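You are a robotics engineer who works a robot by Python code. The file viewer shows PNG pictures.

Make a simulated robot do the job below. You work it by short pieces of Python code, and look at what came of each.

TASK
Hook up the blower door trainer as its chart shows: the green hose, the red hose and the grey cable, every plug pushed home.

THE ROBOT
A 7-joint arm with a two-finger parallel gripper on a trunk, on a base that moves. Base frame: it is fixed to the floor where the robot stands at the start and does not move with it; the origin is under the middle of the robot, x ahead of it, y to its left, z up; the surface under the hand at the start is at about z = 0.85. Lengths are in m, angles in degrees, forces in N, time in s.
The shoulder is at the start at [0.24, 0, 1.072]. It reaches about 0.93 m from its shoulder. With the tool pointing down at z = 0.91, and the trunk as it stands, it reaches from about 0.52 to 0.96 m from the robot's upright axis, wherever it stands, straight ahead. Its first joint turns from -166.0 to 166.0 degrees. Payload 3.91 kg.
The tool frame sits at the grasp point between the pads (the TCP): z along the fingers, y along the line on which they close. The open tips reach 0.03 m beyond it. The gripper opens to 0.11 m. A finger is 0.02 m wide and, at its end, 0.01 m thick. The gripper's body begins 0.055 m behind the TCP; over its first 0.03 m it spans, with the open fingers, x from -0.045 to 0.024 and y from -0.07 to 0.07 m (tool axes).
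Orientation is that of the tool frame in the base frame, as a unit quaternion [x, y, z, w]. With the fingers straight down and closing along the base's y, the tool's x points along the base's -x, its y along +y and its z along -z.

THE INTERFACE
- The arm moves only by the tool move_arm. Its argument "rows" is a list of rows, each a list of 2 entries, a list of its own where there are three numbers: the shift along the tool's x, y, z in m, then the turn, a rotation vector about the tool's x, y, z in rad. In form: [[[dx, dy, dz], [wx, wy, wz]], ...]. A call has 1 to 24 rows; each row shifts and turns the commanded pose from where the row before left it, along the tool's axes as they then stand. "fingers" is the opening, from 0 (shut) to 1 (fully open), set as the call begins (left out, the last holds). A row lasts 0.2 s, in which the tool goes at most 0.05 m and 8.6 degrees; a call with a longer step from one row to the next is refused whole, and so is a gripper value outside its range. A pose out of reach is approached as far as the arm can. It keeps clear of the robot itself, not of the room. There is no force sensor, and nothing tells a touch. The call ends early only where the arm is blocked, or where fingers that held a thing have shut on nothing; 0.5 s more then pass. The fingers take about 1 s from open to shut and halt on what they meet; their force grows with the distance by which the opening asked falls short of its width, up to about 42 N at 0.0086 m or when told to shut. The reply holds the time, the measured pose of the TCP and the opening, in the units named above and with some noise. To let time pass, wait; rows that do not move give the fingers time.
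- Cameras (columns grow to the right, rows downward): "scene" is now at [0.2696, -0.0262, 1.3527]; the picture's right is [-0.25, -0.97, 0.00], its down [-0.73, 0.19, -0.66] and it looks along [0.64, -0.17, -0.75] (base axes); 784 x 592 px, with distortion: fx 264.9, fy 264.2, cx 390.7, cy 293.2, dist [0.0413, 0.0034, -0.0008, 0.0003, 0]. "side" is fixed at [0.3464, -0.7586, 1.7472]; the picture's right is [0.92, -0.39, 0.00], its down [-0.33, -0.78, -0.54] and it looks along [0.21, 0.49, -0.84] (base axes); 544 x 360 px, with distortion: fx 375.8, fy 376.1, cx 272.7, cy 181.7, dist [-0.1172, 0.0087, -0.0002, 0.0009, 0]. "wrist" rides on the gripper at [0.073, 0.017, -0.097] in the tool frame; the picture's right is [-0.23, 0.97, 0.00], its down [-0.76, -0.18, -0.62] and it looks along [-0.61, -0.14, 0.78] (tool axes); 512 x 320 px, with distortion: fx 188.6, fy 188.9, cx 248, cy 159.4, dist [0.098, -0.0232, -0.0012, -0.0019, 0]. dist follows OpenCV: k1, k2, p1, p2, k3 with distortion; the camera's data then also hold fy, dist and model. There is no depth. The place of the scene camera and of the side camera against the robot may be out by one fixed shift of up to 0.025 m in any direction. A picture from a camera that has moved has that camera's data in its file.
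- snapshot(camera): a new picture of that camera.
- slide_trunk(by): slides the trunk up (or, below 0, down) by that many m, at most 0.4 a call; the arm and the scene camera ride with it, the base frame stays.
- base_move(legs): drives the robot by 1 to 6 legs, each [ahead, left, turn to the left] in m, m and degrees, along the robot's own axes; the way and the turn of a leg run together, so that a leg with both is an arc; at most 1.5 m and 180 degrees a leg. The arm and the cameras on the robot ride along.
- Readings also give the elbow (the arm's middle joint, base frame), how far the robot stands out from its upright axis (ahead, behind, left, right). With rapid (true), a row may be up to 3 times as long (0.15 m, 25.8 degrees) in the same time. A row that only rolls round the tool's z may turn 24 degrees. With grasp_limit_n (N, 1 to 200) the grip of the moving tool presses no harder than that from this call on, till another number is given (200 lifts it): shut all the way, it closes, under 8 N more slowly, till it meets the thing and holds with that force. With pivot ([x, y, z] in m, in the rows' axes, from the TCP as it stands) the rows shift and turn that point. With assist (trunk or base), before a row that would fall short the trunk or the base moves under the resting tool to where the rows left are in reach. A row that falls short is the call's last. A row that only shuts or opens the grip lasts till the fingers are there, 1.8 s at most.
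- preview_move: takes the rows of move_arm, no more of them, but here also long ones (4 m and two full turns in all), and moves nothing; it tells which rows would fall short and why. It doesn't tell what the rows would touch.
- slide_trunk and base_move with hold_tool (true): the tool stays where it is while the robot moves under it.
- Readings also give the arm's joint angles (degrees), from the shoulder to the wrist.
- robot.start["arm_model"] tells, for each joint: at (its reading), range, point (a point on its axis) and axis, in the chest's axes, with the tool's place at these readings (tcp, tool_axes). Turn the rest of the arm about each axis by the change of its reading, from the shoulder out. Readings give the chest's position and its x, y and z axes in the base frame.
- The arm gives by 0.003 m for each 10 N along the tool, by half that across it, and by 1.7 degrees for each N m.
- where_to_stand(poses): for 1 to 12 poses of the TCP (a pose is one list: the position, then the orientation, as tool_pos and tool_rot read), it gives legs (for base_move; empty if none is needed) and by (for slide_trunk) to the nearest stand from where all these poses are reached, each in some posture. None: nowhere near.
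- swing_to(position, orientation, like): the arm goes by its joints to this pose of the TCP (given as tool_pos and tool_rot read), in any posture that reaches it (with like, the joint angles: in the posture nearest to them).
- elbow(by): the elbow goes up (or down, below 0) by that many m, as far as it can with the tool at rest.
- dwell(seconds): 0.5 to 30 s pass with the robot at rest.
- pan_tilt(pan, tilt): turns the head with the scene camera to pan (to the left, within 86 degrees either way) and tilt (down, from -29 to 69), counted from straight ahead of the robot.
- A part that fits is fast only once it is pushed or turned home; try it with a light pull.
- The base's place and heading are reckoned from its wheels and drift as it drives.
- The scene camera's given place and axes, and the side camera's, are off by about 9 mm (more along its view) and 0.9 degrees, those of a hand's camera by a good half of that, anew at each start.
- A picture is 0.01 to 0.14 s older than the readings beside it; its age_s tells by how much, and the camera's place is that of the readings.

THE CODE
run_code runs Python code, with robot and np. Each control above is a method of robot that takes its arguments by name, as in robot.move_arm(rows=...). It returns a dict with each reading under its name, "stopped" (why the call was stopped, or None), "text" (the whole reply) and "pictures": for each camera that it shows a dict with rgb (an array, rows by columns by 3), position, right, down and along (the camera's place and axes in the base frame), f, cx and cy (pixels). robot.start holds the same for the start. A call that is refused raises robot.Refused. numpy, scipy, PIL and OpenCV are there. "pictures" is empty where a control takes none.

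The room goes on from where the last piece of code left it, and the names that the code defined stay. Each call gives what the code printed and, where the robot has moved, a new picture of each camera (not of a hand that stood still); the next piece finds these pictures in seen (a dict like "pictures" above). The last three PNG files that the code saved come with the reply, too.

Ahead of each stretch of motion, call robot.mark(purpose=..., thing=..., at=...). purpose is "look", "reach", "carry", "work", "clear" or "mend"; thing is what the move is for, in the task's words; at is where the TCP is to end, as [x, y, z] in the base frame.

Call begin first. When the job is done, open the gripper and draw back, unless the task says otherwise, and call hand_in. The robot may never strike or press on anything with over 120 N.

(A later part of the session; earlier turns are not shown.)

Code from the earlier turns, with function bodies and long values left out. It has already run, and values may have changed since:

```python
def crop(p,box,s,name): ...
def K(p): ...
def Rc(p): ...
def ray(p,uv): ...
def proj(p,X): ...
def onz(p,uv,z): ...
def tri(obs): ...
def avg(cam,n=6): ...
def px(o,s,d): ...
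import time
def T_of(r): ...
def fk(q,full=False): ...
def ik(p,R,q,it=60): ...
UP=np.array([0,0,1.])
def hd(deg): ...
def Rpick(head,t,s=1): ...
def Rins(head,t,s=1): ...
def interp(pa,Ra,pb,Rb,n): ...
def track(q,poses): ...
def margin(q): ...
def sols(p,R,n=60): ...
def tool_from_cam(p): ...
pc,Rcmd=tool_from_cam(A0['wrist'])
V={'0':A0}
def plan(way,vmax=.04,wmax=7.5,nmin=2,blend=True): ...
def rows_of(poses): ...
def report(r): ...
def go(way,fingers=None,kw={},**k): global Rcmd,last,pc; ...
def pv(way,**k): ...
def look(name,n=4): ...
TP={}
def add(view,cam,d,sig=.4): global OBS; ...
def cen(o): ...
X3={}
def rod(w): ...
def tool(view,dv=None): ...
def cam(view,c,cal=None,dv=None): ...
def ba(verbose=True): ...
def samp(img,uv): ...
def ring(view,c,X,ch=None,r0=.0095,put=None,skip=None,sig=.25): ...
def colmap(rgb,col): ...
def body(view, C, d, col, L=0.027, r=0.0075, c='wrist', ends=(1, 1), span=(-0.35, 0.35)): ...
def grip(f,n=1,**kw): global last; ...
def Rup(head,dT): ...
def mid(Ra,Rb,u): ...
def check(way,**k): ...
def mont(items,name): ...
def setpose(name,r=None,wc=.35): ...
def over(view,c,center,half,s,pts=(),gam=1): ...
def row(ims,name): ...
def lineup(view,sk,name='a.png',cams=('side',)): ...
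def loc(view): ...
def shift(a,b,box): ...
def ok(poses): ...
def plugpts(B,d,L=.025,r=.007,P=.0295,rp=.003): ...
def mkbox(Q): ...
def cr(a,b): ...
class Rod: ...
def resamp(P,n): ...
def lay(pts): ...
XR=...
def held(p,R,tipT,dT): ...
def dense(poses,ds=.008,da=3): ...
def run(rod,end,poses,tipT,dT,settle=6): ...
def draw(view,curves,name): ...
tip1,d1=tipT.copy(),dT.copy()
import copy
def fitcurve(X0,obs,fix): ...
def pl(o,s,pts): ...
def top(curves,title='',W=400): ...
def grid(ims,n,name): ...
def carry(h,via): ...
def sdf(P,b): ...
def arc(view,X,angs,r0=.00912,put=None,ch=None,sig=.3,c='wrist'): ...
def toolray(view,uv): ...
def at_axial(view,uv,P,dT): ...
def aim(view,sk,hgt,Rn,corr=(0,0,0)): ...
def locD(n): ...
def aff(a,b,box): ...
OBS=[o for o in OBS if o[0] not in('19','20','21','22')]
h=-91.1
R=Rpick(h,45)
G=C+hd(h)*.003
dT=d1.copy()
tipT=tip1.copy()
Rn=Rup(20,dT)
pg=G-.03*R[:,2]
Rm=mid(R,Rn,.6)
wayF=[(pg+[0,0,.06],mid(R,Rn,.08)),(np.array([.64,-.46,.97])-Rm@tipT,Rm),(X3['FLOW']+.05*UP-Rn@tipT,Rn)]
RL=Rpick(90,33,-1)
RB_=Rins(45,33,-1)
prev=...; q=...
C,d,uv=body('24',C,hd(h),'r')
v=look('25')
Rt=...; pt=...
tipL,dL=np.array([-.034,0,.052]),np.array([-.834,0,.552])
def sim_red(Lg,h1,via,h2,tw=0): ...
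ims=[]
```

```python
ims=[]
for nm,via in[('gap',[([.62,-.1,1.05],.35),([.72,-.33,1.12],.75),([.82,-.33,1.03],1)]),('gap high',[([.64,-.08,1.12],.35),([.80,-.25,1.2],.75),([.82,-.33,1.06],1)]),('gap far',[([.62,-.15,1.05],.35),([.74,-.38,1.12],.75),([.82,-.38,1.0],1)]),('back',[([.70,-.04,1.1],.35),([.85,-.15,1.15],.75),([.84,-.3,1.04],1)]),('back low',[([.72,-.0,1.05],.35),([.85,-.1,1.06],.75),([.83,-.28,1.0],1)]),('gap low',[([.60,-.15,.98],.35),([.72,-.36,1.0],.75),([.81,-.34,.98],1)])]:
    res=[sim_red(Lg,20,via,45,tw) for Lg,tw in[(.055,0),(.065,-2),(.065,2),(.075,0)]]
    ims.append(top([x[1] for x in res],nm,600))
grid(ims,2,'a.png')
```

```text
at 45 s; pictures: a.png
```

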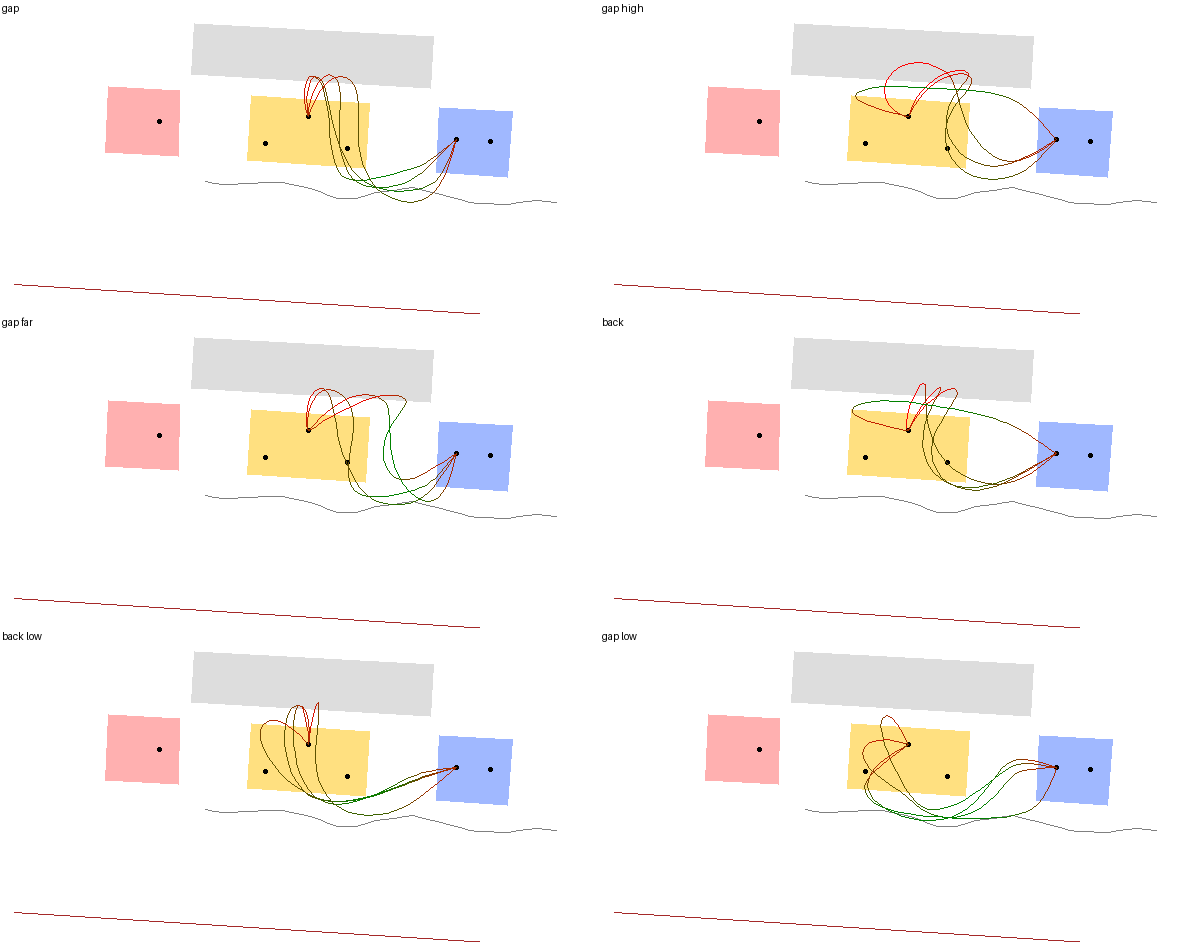

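```python
green=(np.array([.757,-.16,.93]),np.eye(3),np.array([.012,.03,.055]))
def hand(p,R,end):
    sl=slice(0,3) if end==0 else slice(-3,None)
    return [(p+R@[0,0,-.015],R,np.array([.01,.02,.043]),sl),(p+R@[0,0,-.08],R,np.array([.026,.064,.026])),(p+R@[0,0,-.15],R,np.array([.045,.04,.07])),(p+R@[.068,.015,-.11],R,np.array([.028,.015,.016]))]
def runh(rod,end,poses,tipT,dT,settle=8,obst=None):
    for p,R in dense(poses,.007,3):
        rod.ends[end]=held(p,R,tipT,dT);rod.extra=(obst or [green])+hand(p,R,end);rod.step(15)
    rod.extra=obst or [green]
    for i in range(settle):rod.step(15)
    return rod
def path(p,R,tipT,dT,sk,h,via,hov=.05):
    Rn=Rup(h,dT);return [(p,R),(p+.05*UP,R)]+[(np.array(P)-mid(R,Rn,u)@tipT,mid(R,Rn,u)) for P,u in via+[(X3[sk]+hov*UP,1),(X3[sk]-.03*UP,1)]]
def second(r,tw,sk,h,via):
    r=copy.deepcopy(r);d=r.X[0]-r.X[1];RL=Rpick(np.degrees(np.arctan2(d[1],d[0])),33,-1);pL=r.X[1]-RL@(tipL-.067*dL);r.tw=tw
    return runh(r,0,path(pL,RL,tipL,dL,sk,h,via),tipL,dL,12).X
ENS=[(.06,0),(.07,-2.5),(.07,1.5),(.08,-1)]
t0=time.time()
F1=[runh(Rod(XR,Lg),1,path(pc,Rcmd,tip1,d1,'FLOW',20,[([.64,-.46,.97],.6)]),tip1,d1) for Lg,tw in ENS]
F2=[runh(Rod(XR,Lg),1,path(pc,Rcmd,tip1,d1,'BIN',45,[([.66,-.44,1.0],.5),([.77,-.34,1.0],.9)]),tip1,d1) for Lg,tw in ENS]
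ims=[top([r.X for r in F1],'first FLOW',600),top([r.X for r in F2],'first BIN',600)]
for nm,F,sk,h2,via in[('1 taut',F1,'BIN',45,[([.72,.0,1.08],.35),([.87,-.05,1.16],.75),([.85,-.16,1.02],1)]),('1 back low',F1,'BIN',45,[([.72,-.0,1.05],.35),([.85,-.1,1.06],.75),([.83,-.24,1.0],1)]),
   ('2 back',F2,'FLOW',0,[([.60,-.2,1.05],.3),([.72,-.52,1.12],.7),([.86,-.56,1.1],.9),([.85,-.5,1.0],1)]),('2 direct',F2,'FLOW',0,[([.60,-.2,1.05],.3),([.70,-.47,1.1],.8)])]:
    ims.append(top([second(r,e[1],sk,h2,via) for r,e in zip(F,ENS)],nm,600))
grid(ims,2,'a.png');print(time.time()-t0)
```

```text
42.81001043319702
at 45 s; pictures: a.png
```

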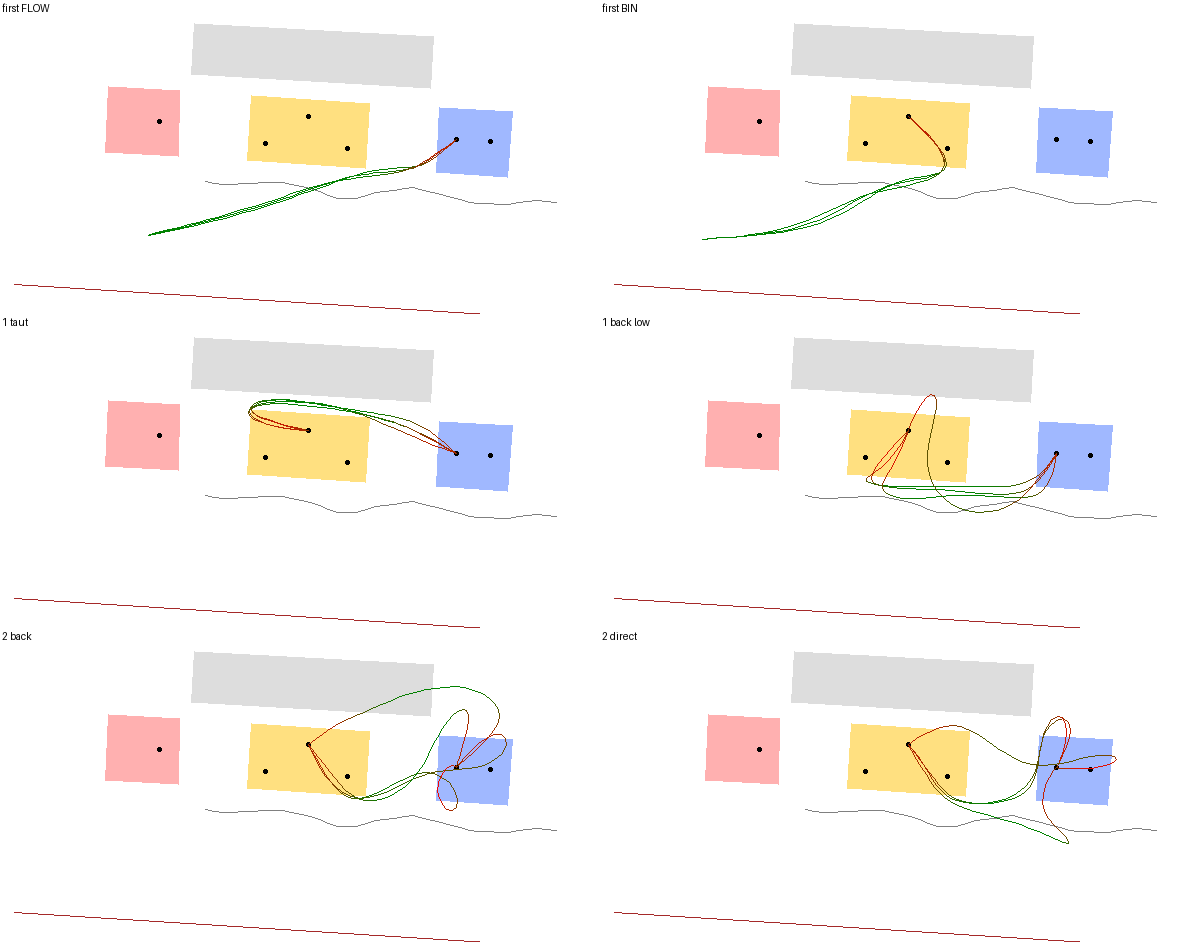

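```python
tipT=np.array([.0266,-.0002,.0568]);dT=d1.copy()
Rn=Rup(20,dT);Rm=mid(Rcmd,Rn,.6)
way=[(pc+[0,0,.06],mid(Rcmd,Rn,.08)),(np.array([.64,-.46,.97])-Rm@tipT,Rm),(X3['FLOW']+.04*UP-Rn@tipT,Rn)]
if ok(way+[(way[-1][0]-.08*UP,Rn)]):
    robot.mark(purpose='carry',thing='red hose plug to FLOW on the fan control',at=(X3['FLOW']-Rn@tipT).tolist())
    go(way)
    v=look('26');setpose('26');print((tool_from_cam(v['wrist'])[0]-pc)*1e3)
    for k in['FLOW','SPDb']:ring('26','wrist',X3[k],put=k)
    ba(['FLOW','SPDb','AREF','rRc','gRc'])
    lineup('26','FLOW')
```

```text
every row is in reach
t 48.7 stopped None pos [ 0.737  -0.4776  1.004 ] err mm [ 1.3 -2.1 -0.8] rot err [-0.15 -0.13  0.21] grip 0.0125 q [24.5, 110.5, 109.6, 65.6, 105.9, 94.3, 73.5] elbow [0.5366, -0.1682, 1.1854] chest [0.1395, 0.0001, 1.0712]
[ 0.7868 -1.6757  1.9242]
ring 26 wrist FLOW [ 0.7565 -0.4675  0.9056] r 9.25 med 0.04 60 [241.7487  34.2414]
ring 26 wrist SPDb [ 0.7527 -0.5278  0.9056] r 9.24 med 0.05 60 [158.3355  27.3093]
cost 53.0 n 193
wrist [ 0.3 -4.5  0.6] [-0.29 -0.33 -0.5 ] [ 0.0021 -0.6227 -0.319 ] sd [0.4 0.4 0.6]
scene [-4.  -2.7  3.9] [ 0.42 -0.27  0.53] [-0.0007 -0.0586  0.0116] sd [2.  1.4 2. ]
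side [-8.9  0.5 -0.9] [ 0.32  0.12 -0.05] [-0.0013 -0.0548 -0.0203] sd [3.9 3.6 4.2]
AREF [ 0.7495 -0.1351  0.9065] [0.6 0.3 0.5]
FLOW [ 0.7553 -0.4682  0.9062] [0.8 0.4 0.7]
SPDb [ 0.7515 -0.5282  0.9062] [0.8 0.4 0.7]
gRc [ 0.5856 -0.5493  0.8596] [0.4 0.5 1. ]
rRc [ 0.5651 -0.4034  0.8597] [0.4 0.5 1. ]
  big ('0', 'scene', 'yRc') [ 1.1 -0.2]
tip - socket mm [ 0.47 -2.02 40.58] d [ 0.0038 -0.0036 -1.    ]
wrist box (np.int64(212), np.int64(11), np.int64(282), np.int64(131)) scale 6
side box (np.int64(368), np.int64(193), np.int64(398), np.int64(233)) scale 18
at 49 s; pictures: scene, wrist, side, a.png
```

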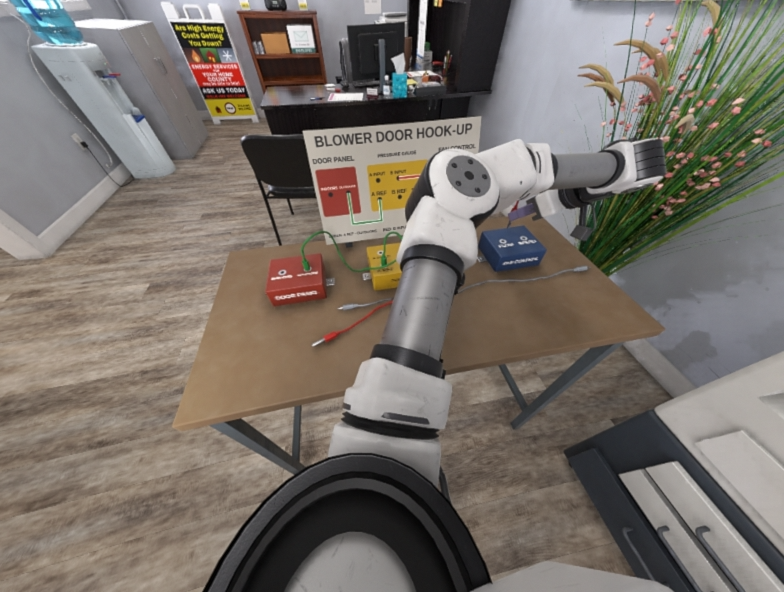

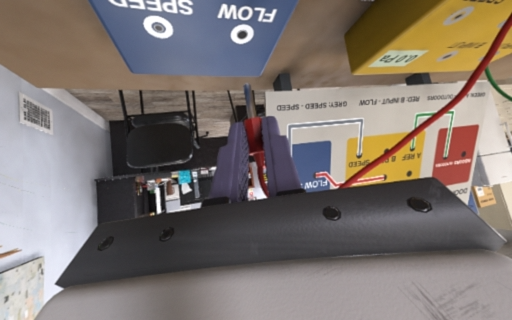

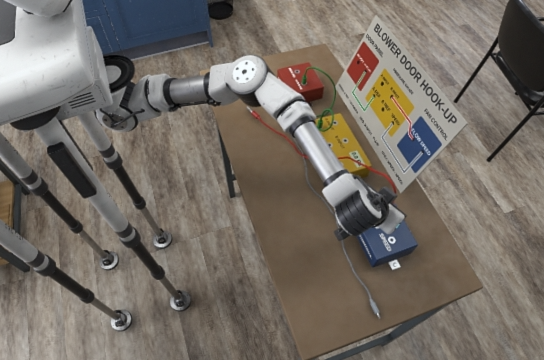

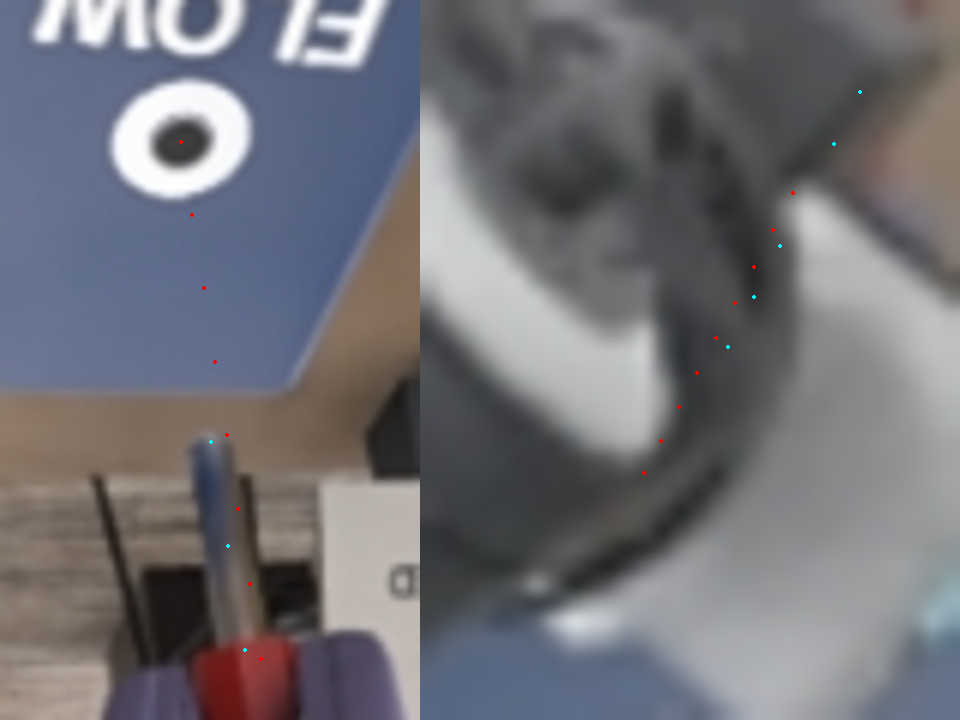

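```python
go([aim('26','FLOW',.006,Rn)],vmax=.025)
v=look('27');setpose('27');print((tool_from_cam(v['wrist'])[0]-pc)*1e3)
for k in['FLOW','SPDb']:ring('27','wrist',X3[k],put=k)
ba(['FLOW','SPDb','AREF','rRc','gRc'])
pt,Rt=tool('3');print('view3',Rt.T@(X3['gRc']-pt),Rt.T@(X3['gRt']-pt));pt,Rt=tool('24');print('view24',Rt.T@(X3['rRc']-pt))
print('AREF seated',np.mean([TP[w_][0]+TP[w_][1]@tipT-X3['AREF'] for w_ in ['7','8','9','10','11','12']],0)*1e3)
lineup('27','FLOW',cams=('scene',))
```

```text
t 50.0 stopped None pos [ 0.7366 -0.4742  0.9704] err mm [ 1.4 -0.7  0.2] rot err [-0.19 -0.13  0.32] grip 0.0125 q [24.0, 108.2, 111.0, 67.6, 107.3, 92.7, 70.6] elbow [0.5442, -0.171, 1.1728] chest [0.1395, 0.0001, 1.0712]
[0.6507 0.2395 0.5272]
ring 27 wrist FLOW [ 0.754  -0.4669  0.9062] r 9.11 med 0.06 60 [245.6041  76.8461]
ring 27 wrist SPDb [ 0.7501 -0.5263  0.9062] r 9.11 med 0.07 60 [161.5266  75.2517]
cost 56.5 n 197
wrist [ 0.2 -4.6  0.4] [-0.28 -0.29 -0.52] [ 0.0021 -0.5682 -0.2914] sd [0.4 0.4 0.6]
scene [-4.  -2.9  4. ] [ 0.41 -0.3   0.53] [-0.0004 -0.0978  0.0683] sd [2.  1.4 2. ]
side [-8.7  0.6 -1.6] [ 0.34  0.11 -0.06] [-0.0013 -0.0574 -0.0243] sd [3.9 3.6 4.2]
AREF [ 0.7493 -0.1351  0.9067] [0.6 0.3 0.5]
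FLOW [ 0.7553 -0.4678  0.9061] [0.8 0.4 0.7]
SPDb [ 0.7516 -0.5278  0.9061] [0.8 0.4 0.7]
gRc [ 0.5856 -0.549   0.8597] [0.4 0.5 1. ]
rRc [ 0.5651 -0.4032  0.8598] [0.4 0.5 1. ]
  big ('0', 'scene', 'yRc') [ 1.1 -0.2]
view3 [-0.0017  0.0008  0.0257] [0.0272 0.001  0.0564]
view24 [-0.0019  0.0011  0.0271]
AREF seated [ -0.4279  -0.2975 -24.9722]
tip - socket mm [0.22 0.18 5.77] d [ 0.002  -0.0032 -1.    ]
wrist box (np.int64(216), np.int64(54), np.int64(286), np.int64(174)) scale 6
scene box (np.int64(491), np.int64(212), np.int64(521), np.int64(252)) scale 18
at 50 s; pictures: scene, wrist, side, a.png
```

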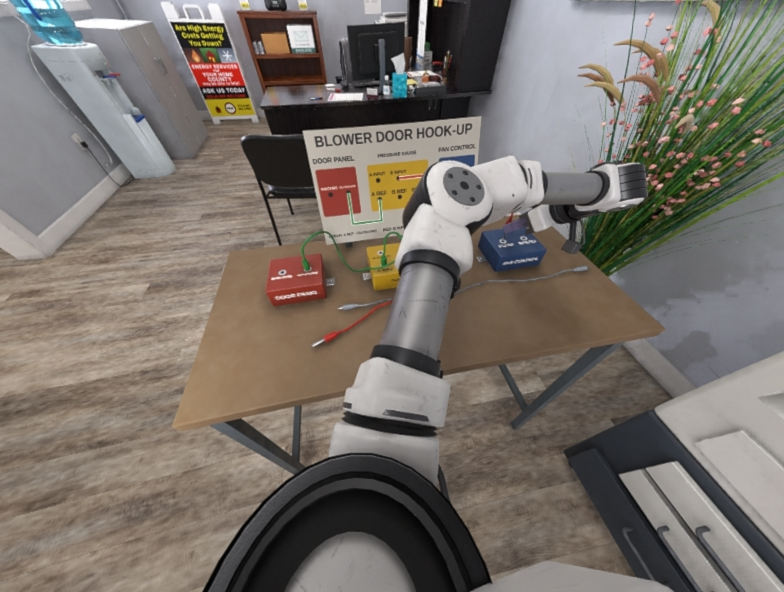

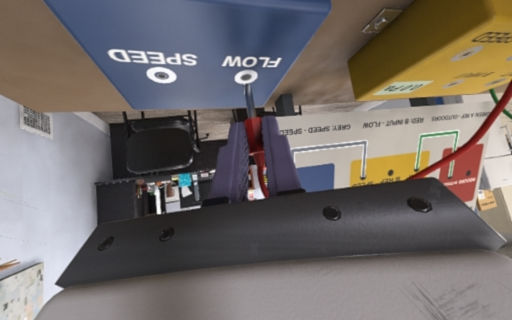

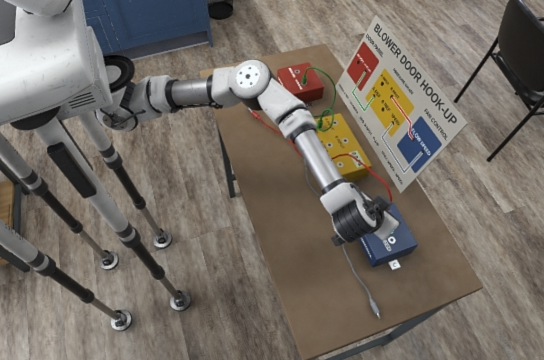

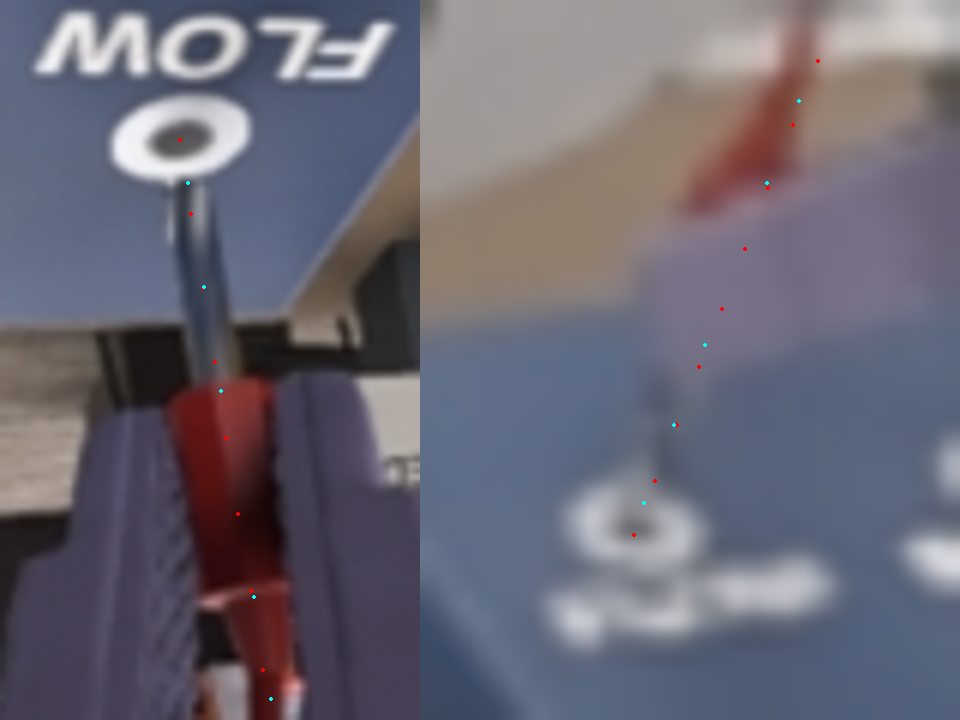

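```python
robot.mark(purpose='work',thing='push red hose plug into FLOW',at=(pc+[0,0,-.035]).tolist())
a=pc+[-.0002,-.0002,-.002]
go([(a,Rn),(a+[0,0,-.011],Rn)],vmax=.004,blend=False)
def locS(n,sk,refs):
    v=look(n);setpose(n,wc=0);e=(tool_from_cam(v['wrist'])[0]-pc);print('cam-cmd',e*1e3)
    for k in refs:ring(n,'wrist',X3[k],put=k)
    loc(n);pt,Rt=tool(n);print('tip',(pt+Rt@tipT-X3[sk])*1e3);return e
e=locS('28','FLOW',['SPDb']);sh=shift('27','28',(246,116,264,150));print(sh)
if e[2]<.003 and np.abs(sh).max()<1:
    a=pc+[0,0,-.022]
    go([(a,Rn),(a+hd(20)*.001+[0,0,-.009],Rn)],vmax=.005,blend=False)
    e=locS('29','FLOW',['SPDb']);mont([(V[w]['wrist'],(225,95,285,160),9) for w in ['11','29']],'a.png')
else: lineup('28','FLOW')
```

```text
t 51.4 stopped None pos [ 0.7357 -0.4747  0.9584] err mm [ 0.7 -1.   1.2] rot err [-0.05  0.3  -0.22] grip 0.0125 q [24.0, 107.3, 111.3, 68.0, 107.5, 92.0, 70.3] elbow [0.5447, -0.173, 1.1682] chest [0.1393, 0.0001, 1.0712]
cam-cmd [-0.4695 -1.7701  0.9863]
ring 28 wrist SPDb [ 0.7509 -0.5284  0.9061] r 9.14 med 0.11 60 [164.9197  94.2142]
loc 28 tool-cmd mm [-0.25 -1.14  1.19] cost 0.4
tip [-1.0965 -0.2652 -6.9238]
[0.3687 2.9818]
tip - socket mm [-1.1  -0.27 -6.92] d [-0.0036 -0.0027 -1.    ]
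wrist box (np.int64(219), np.int64(70), np.int64(289), np.int64(190)) scale 6
side box (np.int64(368), np.int64(193), np.int64(398), np.int64(233)) scale 18
at 51 s; pictures: scene, wrist, side, a.png
```

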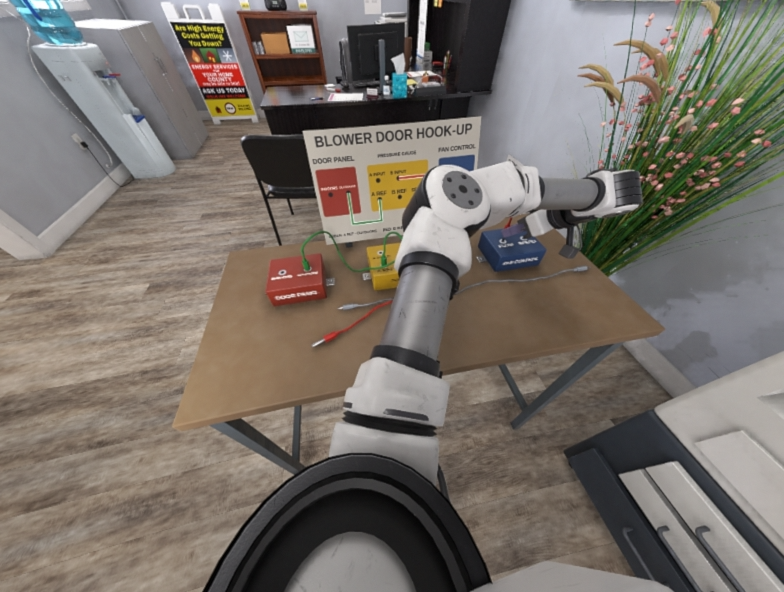

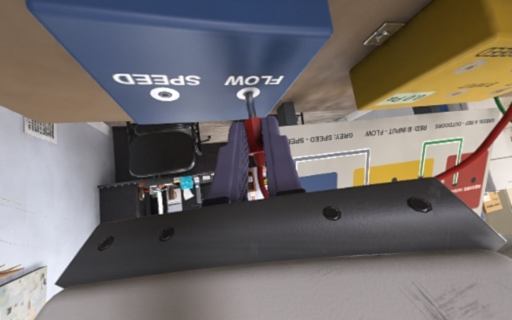

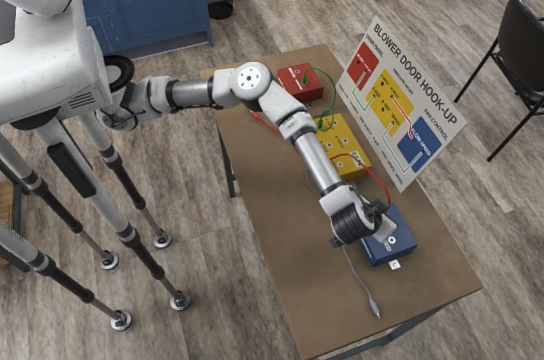

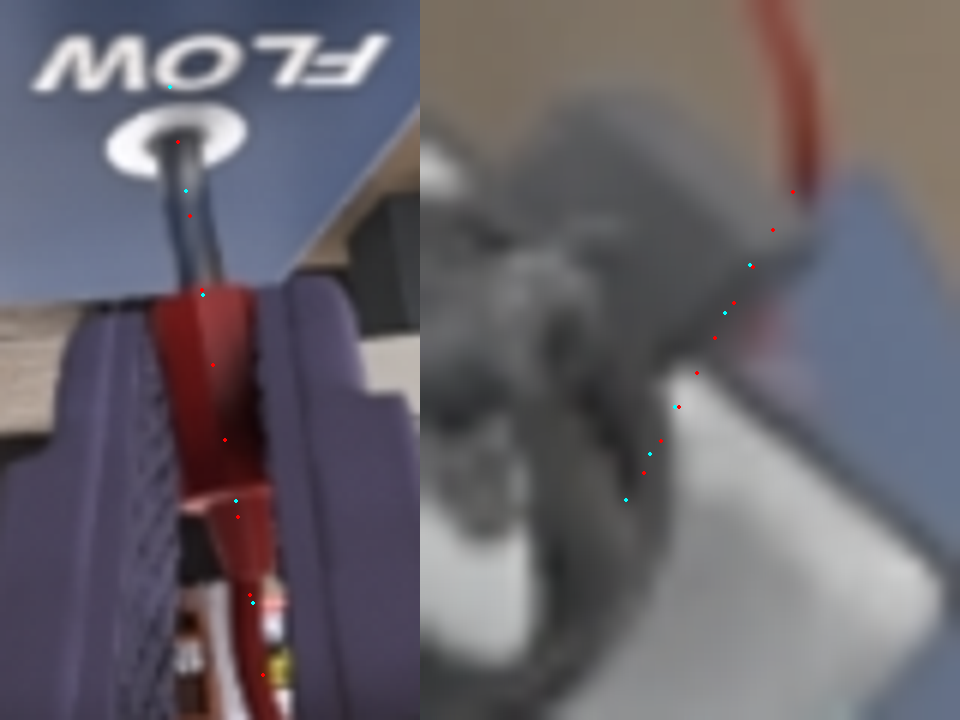

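```python
a=pc+[.0004,-.0001,-.022]
go([(a,Rn),(a+hd(20)*.001+[0,0,-.009],Rn)],vmax=.005,blend=False)
e=locS('29','FLOW',['SPDb']);mont([(V[w]['wrist'],(225,95,285,160),9) for w in ['11','29']],'a.png')
```

```text
t 53.3 stopped None pos [ 0.7337 -0.4752  0.9357] err mm [-2.7 -1.8  9.5] rot err [-0.11 -0.23 -0.15] grip 0.0125 q [24.3, 105.5, 112.6, 68.3, 109.0, 90.9, 68.4] elbow [0.5491, -0.1759, 1.1566] chest [0.1385, 0.001, 1.0715]
cam-cmd [-2.3861 -2.2858  9.9149]
ring 29 wrist SPDb [ 0.7512 -0.5286  0.9061] r 9.23 med 0.11 60 [168.9915 125.2059]
loc 29 tool-cmd mm [-2.23 -1.52  9.97] cost 0.5
tip [ -1.1236  -0.4195 -28.9418]
at 53 s; pictures: scene, wrist, side, a.png
```

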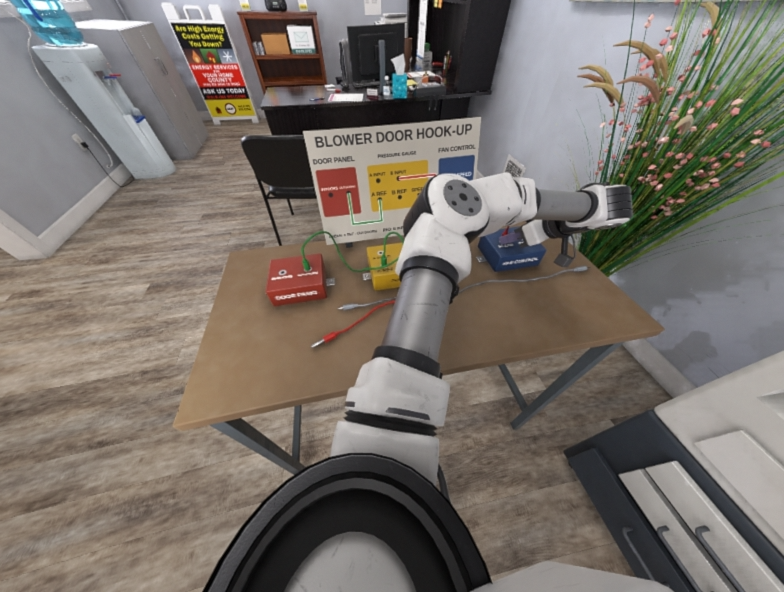

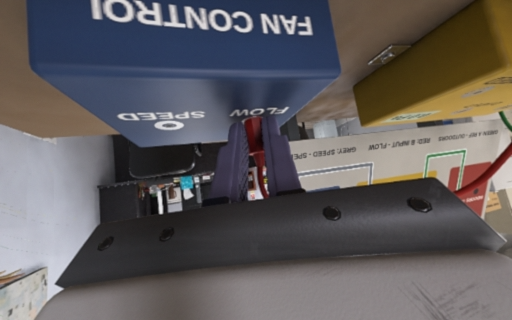

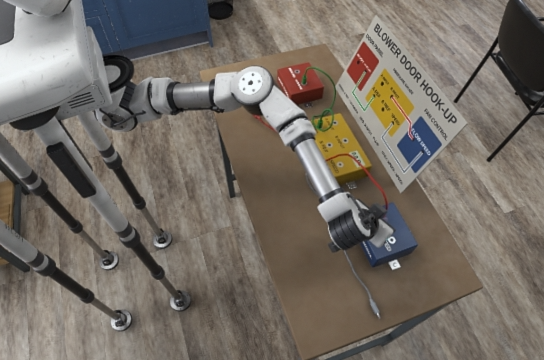

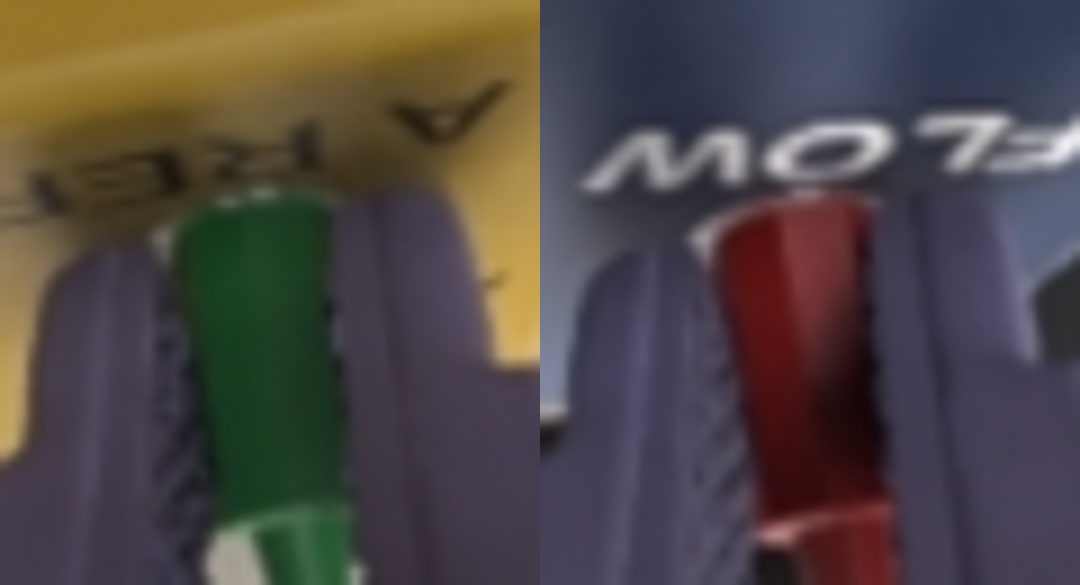

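```python
robot.mark(purpose='work',thing='light pull on red hose plug in FLOW',at=(pc+[-.0015,-.0003,.0101]).tolist())
go([(pc+[-.0015,-.0003,.0101],Rn)],vmax=.006)
e=locS('30','FLOW',['SPDb']);v=V['30']
mont([(v['wrist'],(225,95,285,160),7),(v['scene'],(300,290,400,360),8)],'a.png')
```

```text
t 54.3 stopped None pos [ 0.7339 -0.4751  0.9359] err mm [-1.  -1.4 -0.4] rot err [-0.15  0.03 -0.15] grip 0.0125 q [24.1, 105.8, 112.4, 68.7, 108.6, 90.9, 68.4] elbow [0.547, -0.1717, 1.1559] chest [0.1405, -0.0004, 1.071]
cam-cmd [-1.3789 -0.869   1.0812]
ring 30 wrist SPDb [ 0.7538 -0.5282  0.9061] r 9.39 med 0.14 60 [168.9344 125.0475]
loc 30 tool-cmd mm [-1.62 -0.91  0.41] cost 0.4
tip [ -2.361   -0.2233 -28.5253]
at 54 s; pictures: scene, wrist, side, a.png
```

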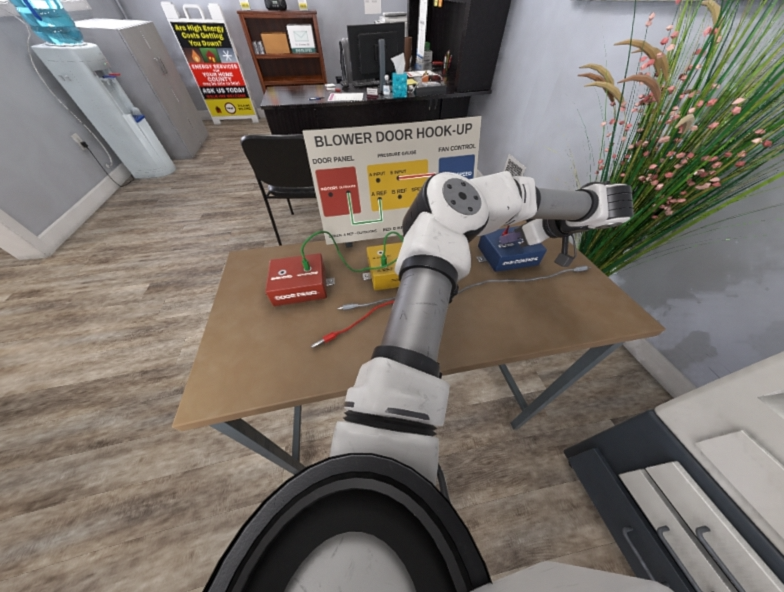

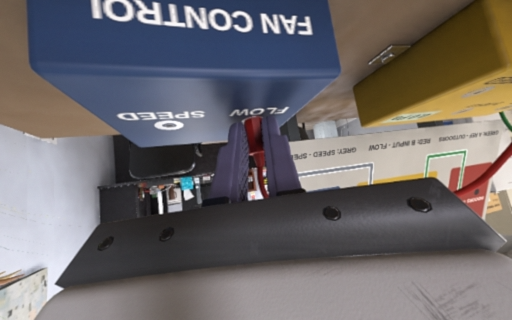

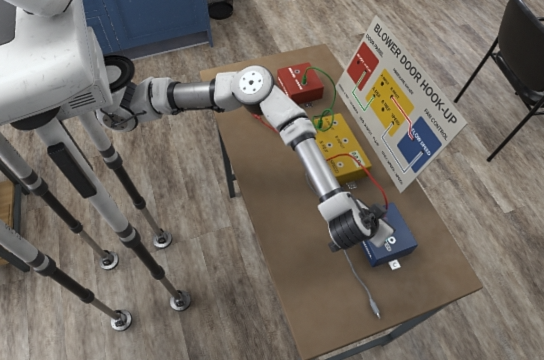

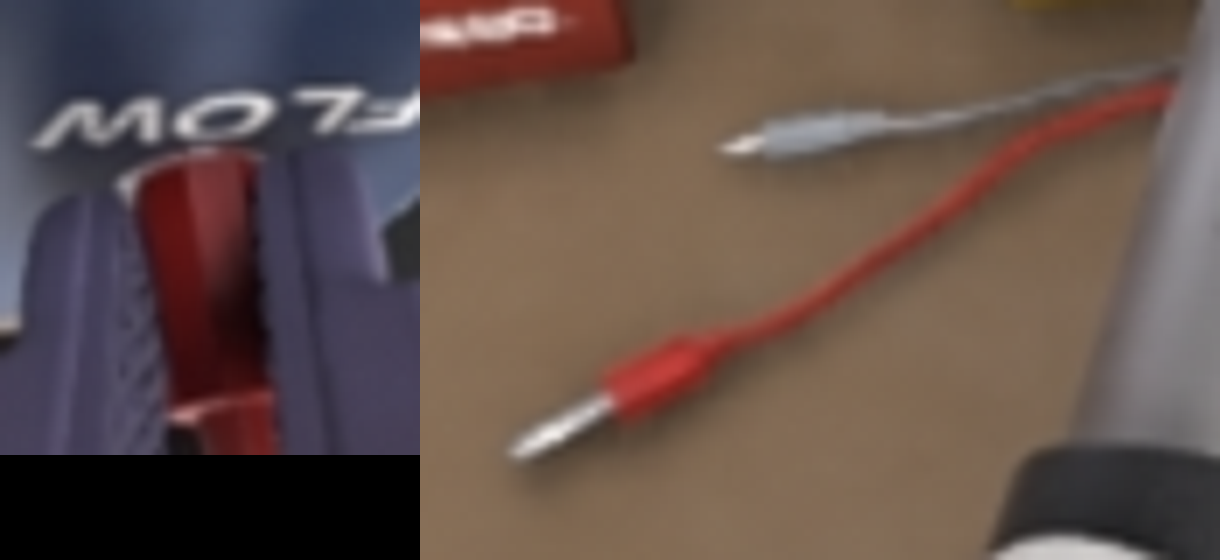

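```python
OBS=[o for o in OBS if o[0] not in('28','29','30')]
tipR=tipT.copy()
o=px((300,290),8,dict(t=(512-420,457),c=(655-420,381),b=(700-420,357)))
add('30','scene',dict(rL2t=o['t'],rL2b=o['b']),.5)
c=cam('30','scene');a=onz(c,o['c'],.859);b=onz(c,o['t'],.859);h=np.degrees(np.arctan2(*(b-a)[1::-1]));print(a,b,h)
R=Rpick(h,33,-1);G=a+hd(h)*.002;G[2]=.857
p=G-.03*R[:,2]+.055*UP
way=[(pc-.07*Rcmd[:,2],Rcmd),([.61,-.40,1.02],mid(Rcmd,R,.2)),(p+[0,-.06,.05],mid(Rcmd,R,.92)),(p,R)]
check(way,vmax=.045)
if ok(way+[(G-.03*R[:,2],R)]):
    robot.mark(purpose='clear',thing='red hose plug in FLOW',at=pc.tolist())
    grip(.3)
    robot.mark(purpose='reach',thing='red hose, left plug',at=(G-.03*R[:,2]).tolist())
    go(way,vmax=.045)
    v=look('31');setpose('31')
    crop(v['wrist'],(0,0,320,200),5,'a.png')
```

```text
[0.6052 0.0251 0.859 ] [0.5916 0.0641 0.859 ] 109.21843349987074
0 [ 0.744 -0.471  0.889] [ 25. 107. 112.  69. 108.  92.  68.] 0.0
3 [ 0.665 -0.435  0.944] [ 22. 113. 106.  82.  99. 105.  54.] 0.0
6 [ 0.623 -0.325  0.954] [  8. 117.  99.  98.  86. 113.  31.] 0.0
9 [ 0.617 -0.206  0.942] [-10. 117.  96. 109.  77. 113.  14.] 0.0
12 [ 0.611 -0.089  0.93 ] [-29. 117.  93. 116.  70. 110.   4.] 0.0
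15 [0.608 0.008 0.885] [-45. 114.  97. 120.  73. 106.   1.] 0.0
end 16 [-46. 113.  98. 120.  74. 105.   1.] 8.129012035726326e-07
every row is in reach
t 55.1 stopped None pos [ 0.7323 -0.4745  0.9372] err mm [-2.6 -0.8  0.9] rot err [-0.27 -0.04  0.18] grip 0.0324 q [24.1, 105.9, 112.4, 68.7, 108.5, 91.3, 68.1] elbow [0.547, -0.1717, 1.1559] chest [0.1403, -0.0001, 1.0712]
t 59.0 stopped None pos [0.6109 0.0098 0.9376] err mm [ 1.  -1.8  0.4] rot err [-0.05 -0.19  0.01] grip 0.0324 q [-46.4, 113.4, 97.7, 120.1, 73.7, 105.1, 1.3] elbow [0.496, 0.2161, 1.2089] chest [0.1403, -0.0002, 1.0715]
at 59 s; pictures: scene, wrist, side, a.png
```

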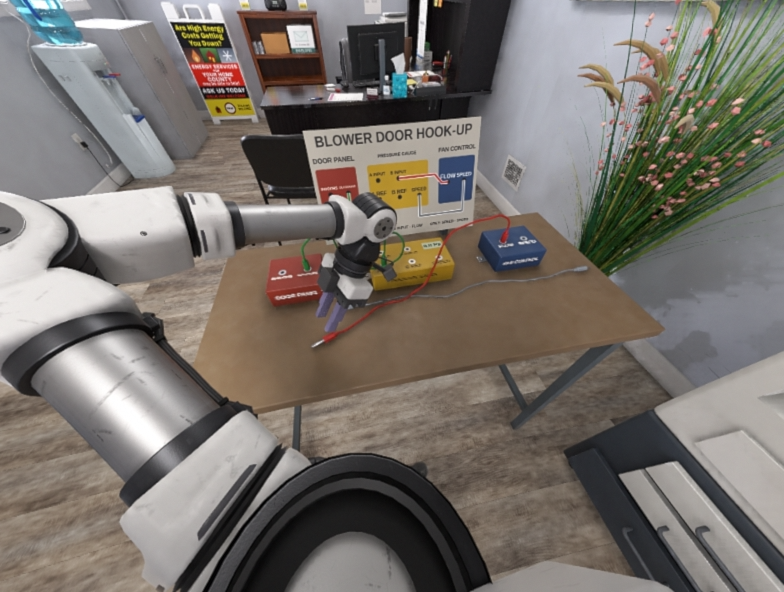

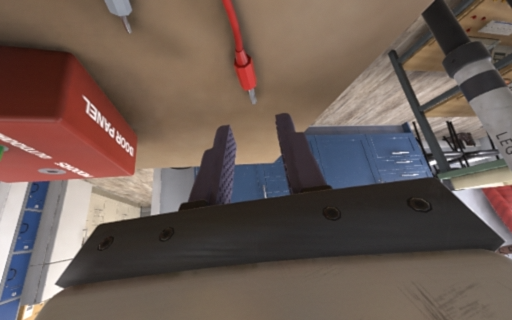

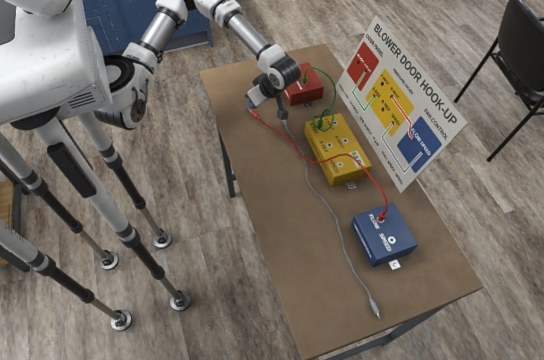

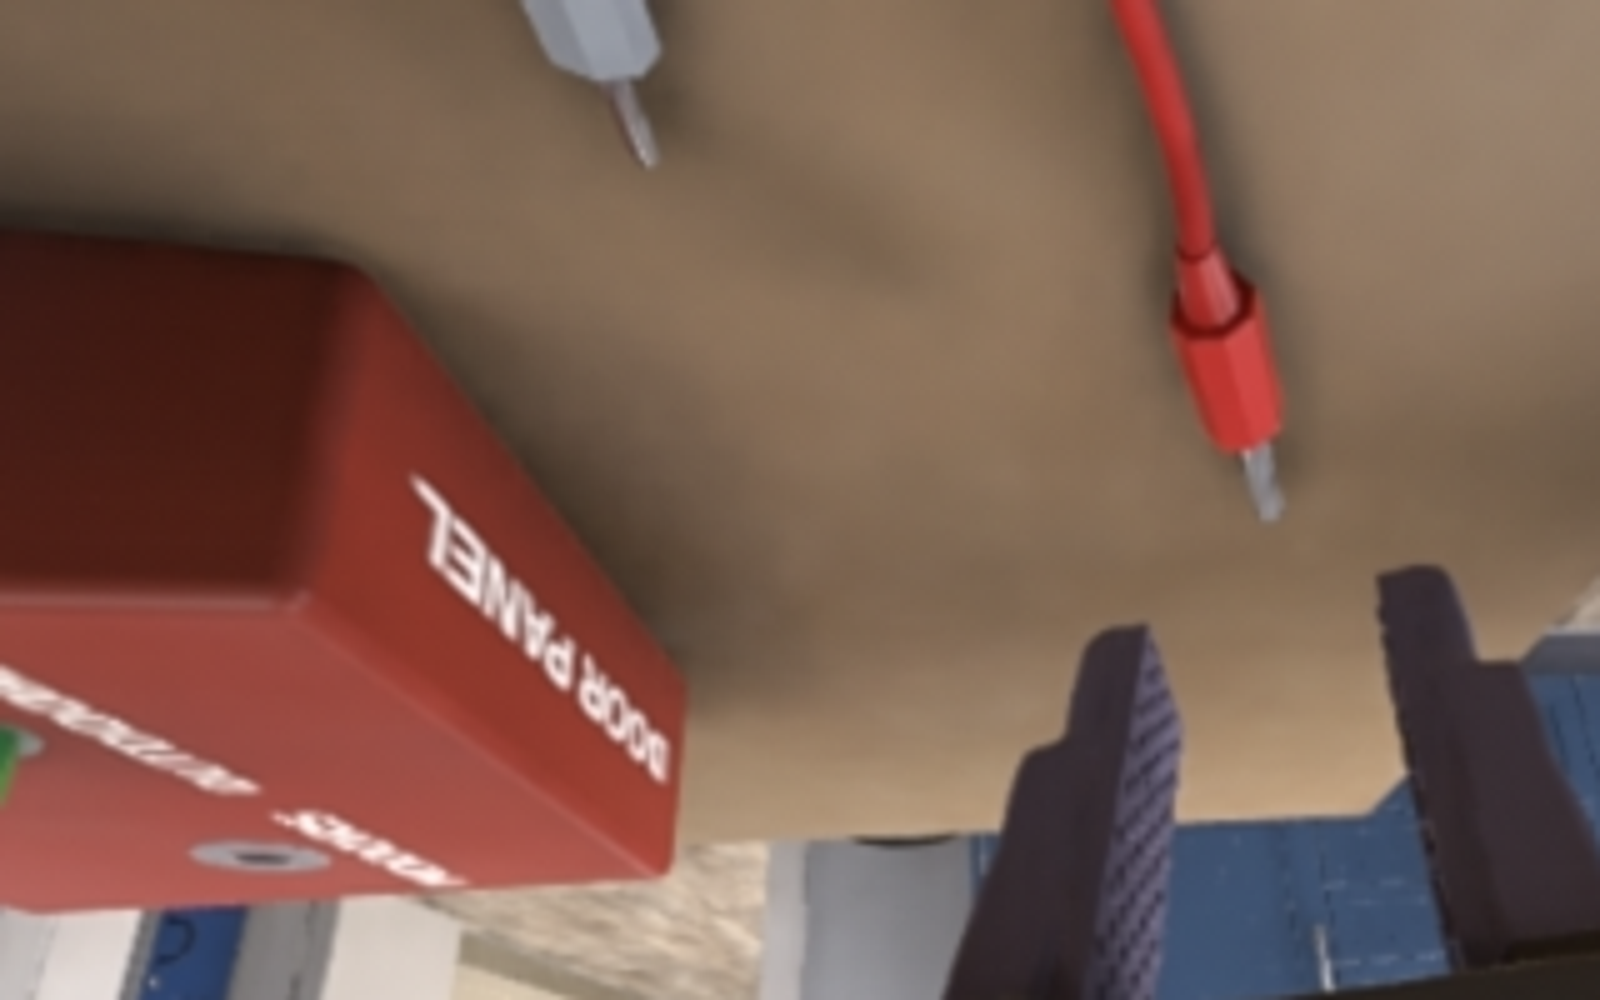

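```python
o=px((0,0),5,dict(rL2b=(1214,303),rL2t=(1270,512)));add('31','wrist',o,.5)
c=cam('31','wrist');B=onz(c,o['rL2b'],.8587);d=onz(c,o['rL2t'],.8587)-B;h=np.degrees(np.arctan2(d[1],d[0]));print(B,np.linalg.norm(d),h,B+.013*hd(h),a)
assert np.linalg.norm(B+.013*hd(h)-a)<.004
R=Rpick(h,33,-1);G=B+hd(h)*.015;G[2]=.857
go([(G-.03*R[:,2],R)],vmax=.025)
v=look('32');setpose('32');print((tool_from_cam(v['wrist'])[0]-pc)*1e3)
grip(0)
v=look('33');setpose('33')
mont([(V[w_]['wrist'],(225,100,285,165),8) for w_ in ['15','32','33']],'a.png')
mont([(v['scene'],(310,190,530,350),4),(v['side'],(250,100,410,240),4)],'b.png')
crop(v['wrist'],(0,170,80,250),8,'c.png')
```

```text
[0.6097 0.0129 0.8587] 0.0552323595257359 109.05925848995275 [0.6055 0.0252 0.8587] [0.6052 0.0251 0.859 ]
t 60.4 stopped None pos [0.6099 0.0109 0.8829] err mm [-0.2 -0.7  0.7] rot err [-0.08 -0.03  0.21] grip 0.0324 q [-44.3, 108.9, 104.3, 120.6, 79.6, 101.5, -1.2] elbow [0.5066, 0.2154, 1.1812] chest [0.1403, -0.0001, 1.0715]
[-0.75   -0.7541  0.3523]
t 61.2 stopped None pos [0.6098 0.011  0.883 ] err mm [-0.3 -0.6  0.8] rot err [-0.08 -0.03  0.21] grip 0.0127 q [-44.4, 109.0, 104.3, 120.7, 79.6, 101.5, -1.2] elbow [0.5103, 0.2163, 1.1802] chest [0.1403, -0.0001, 1.0715]
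at 61 s; pictures: scene, wrist, side, a.png, b.png, c.png
```

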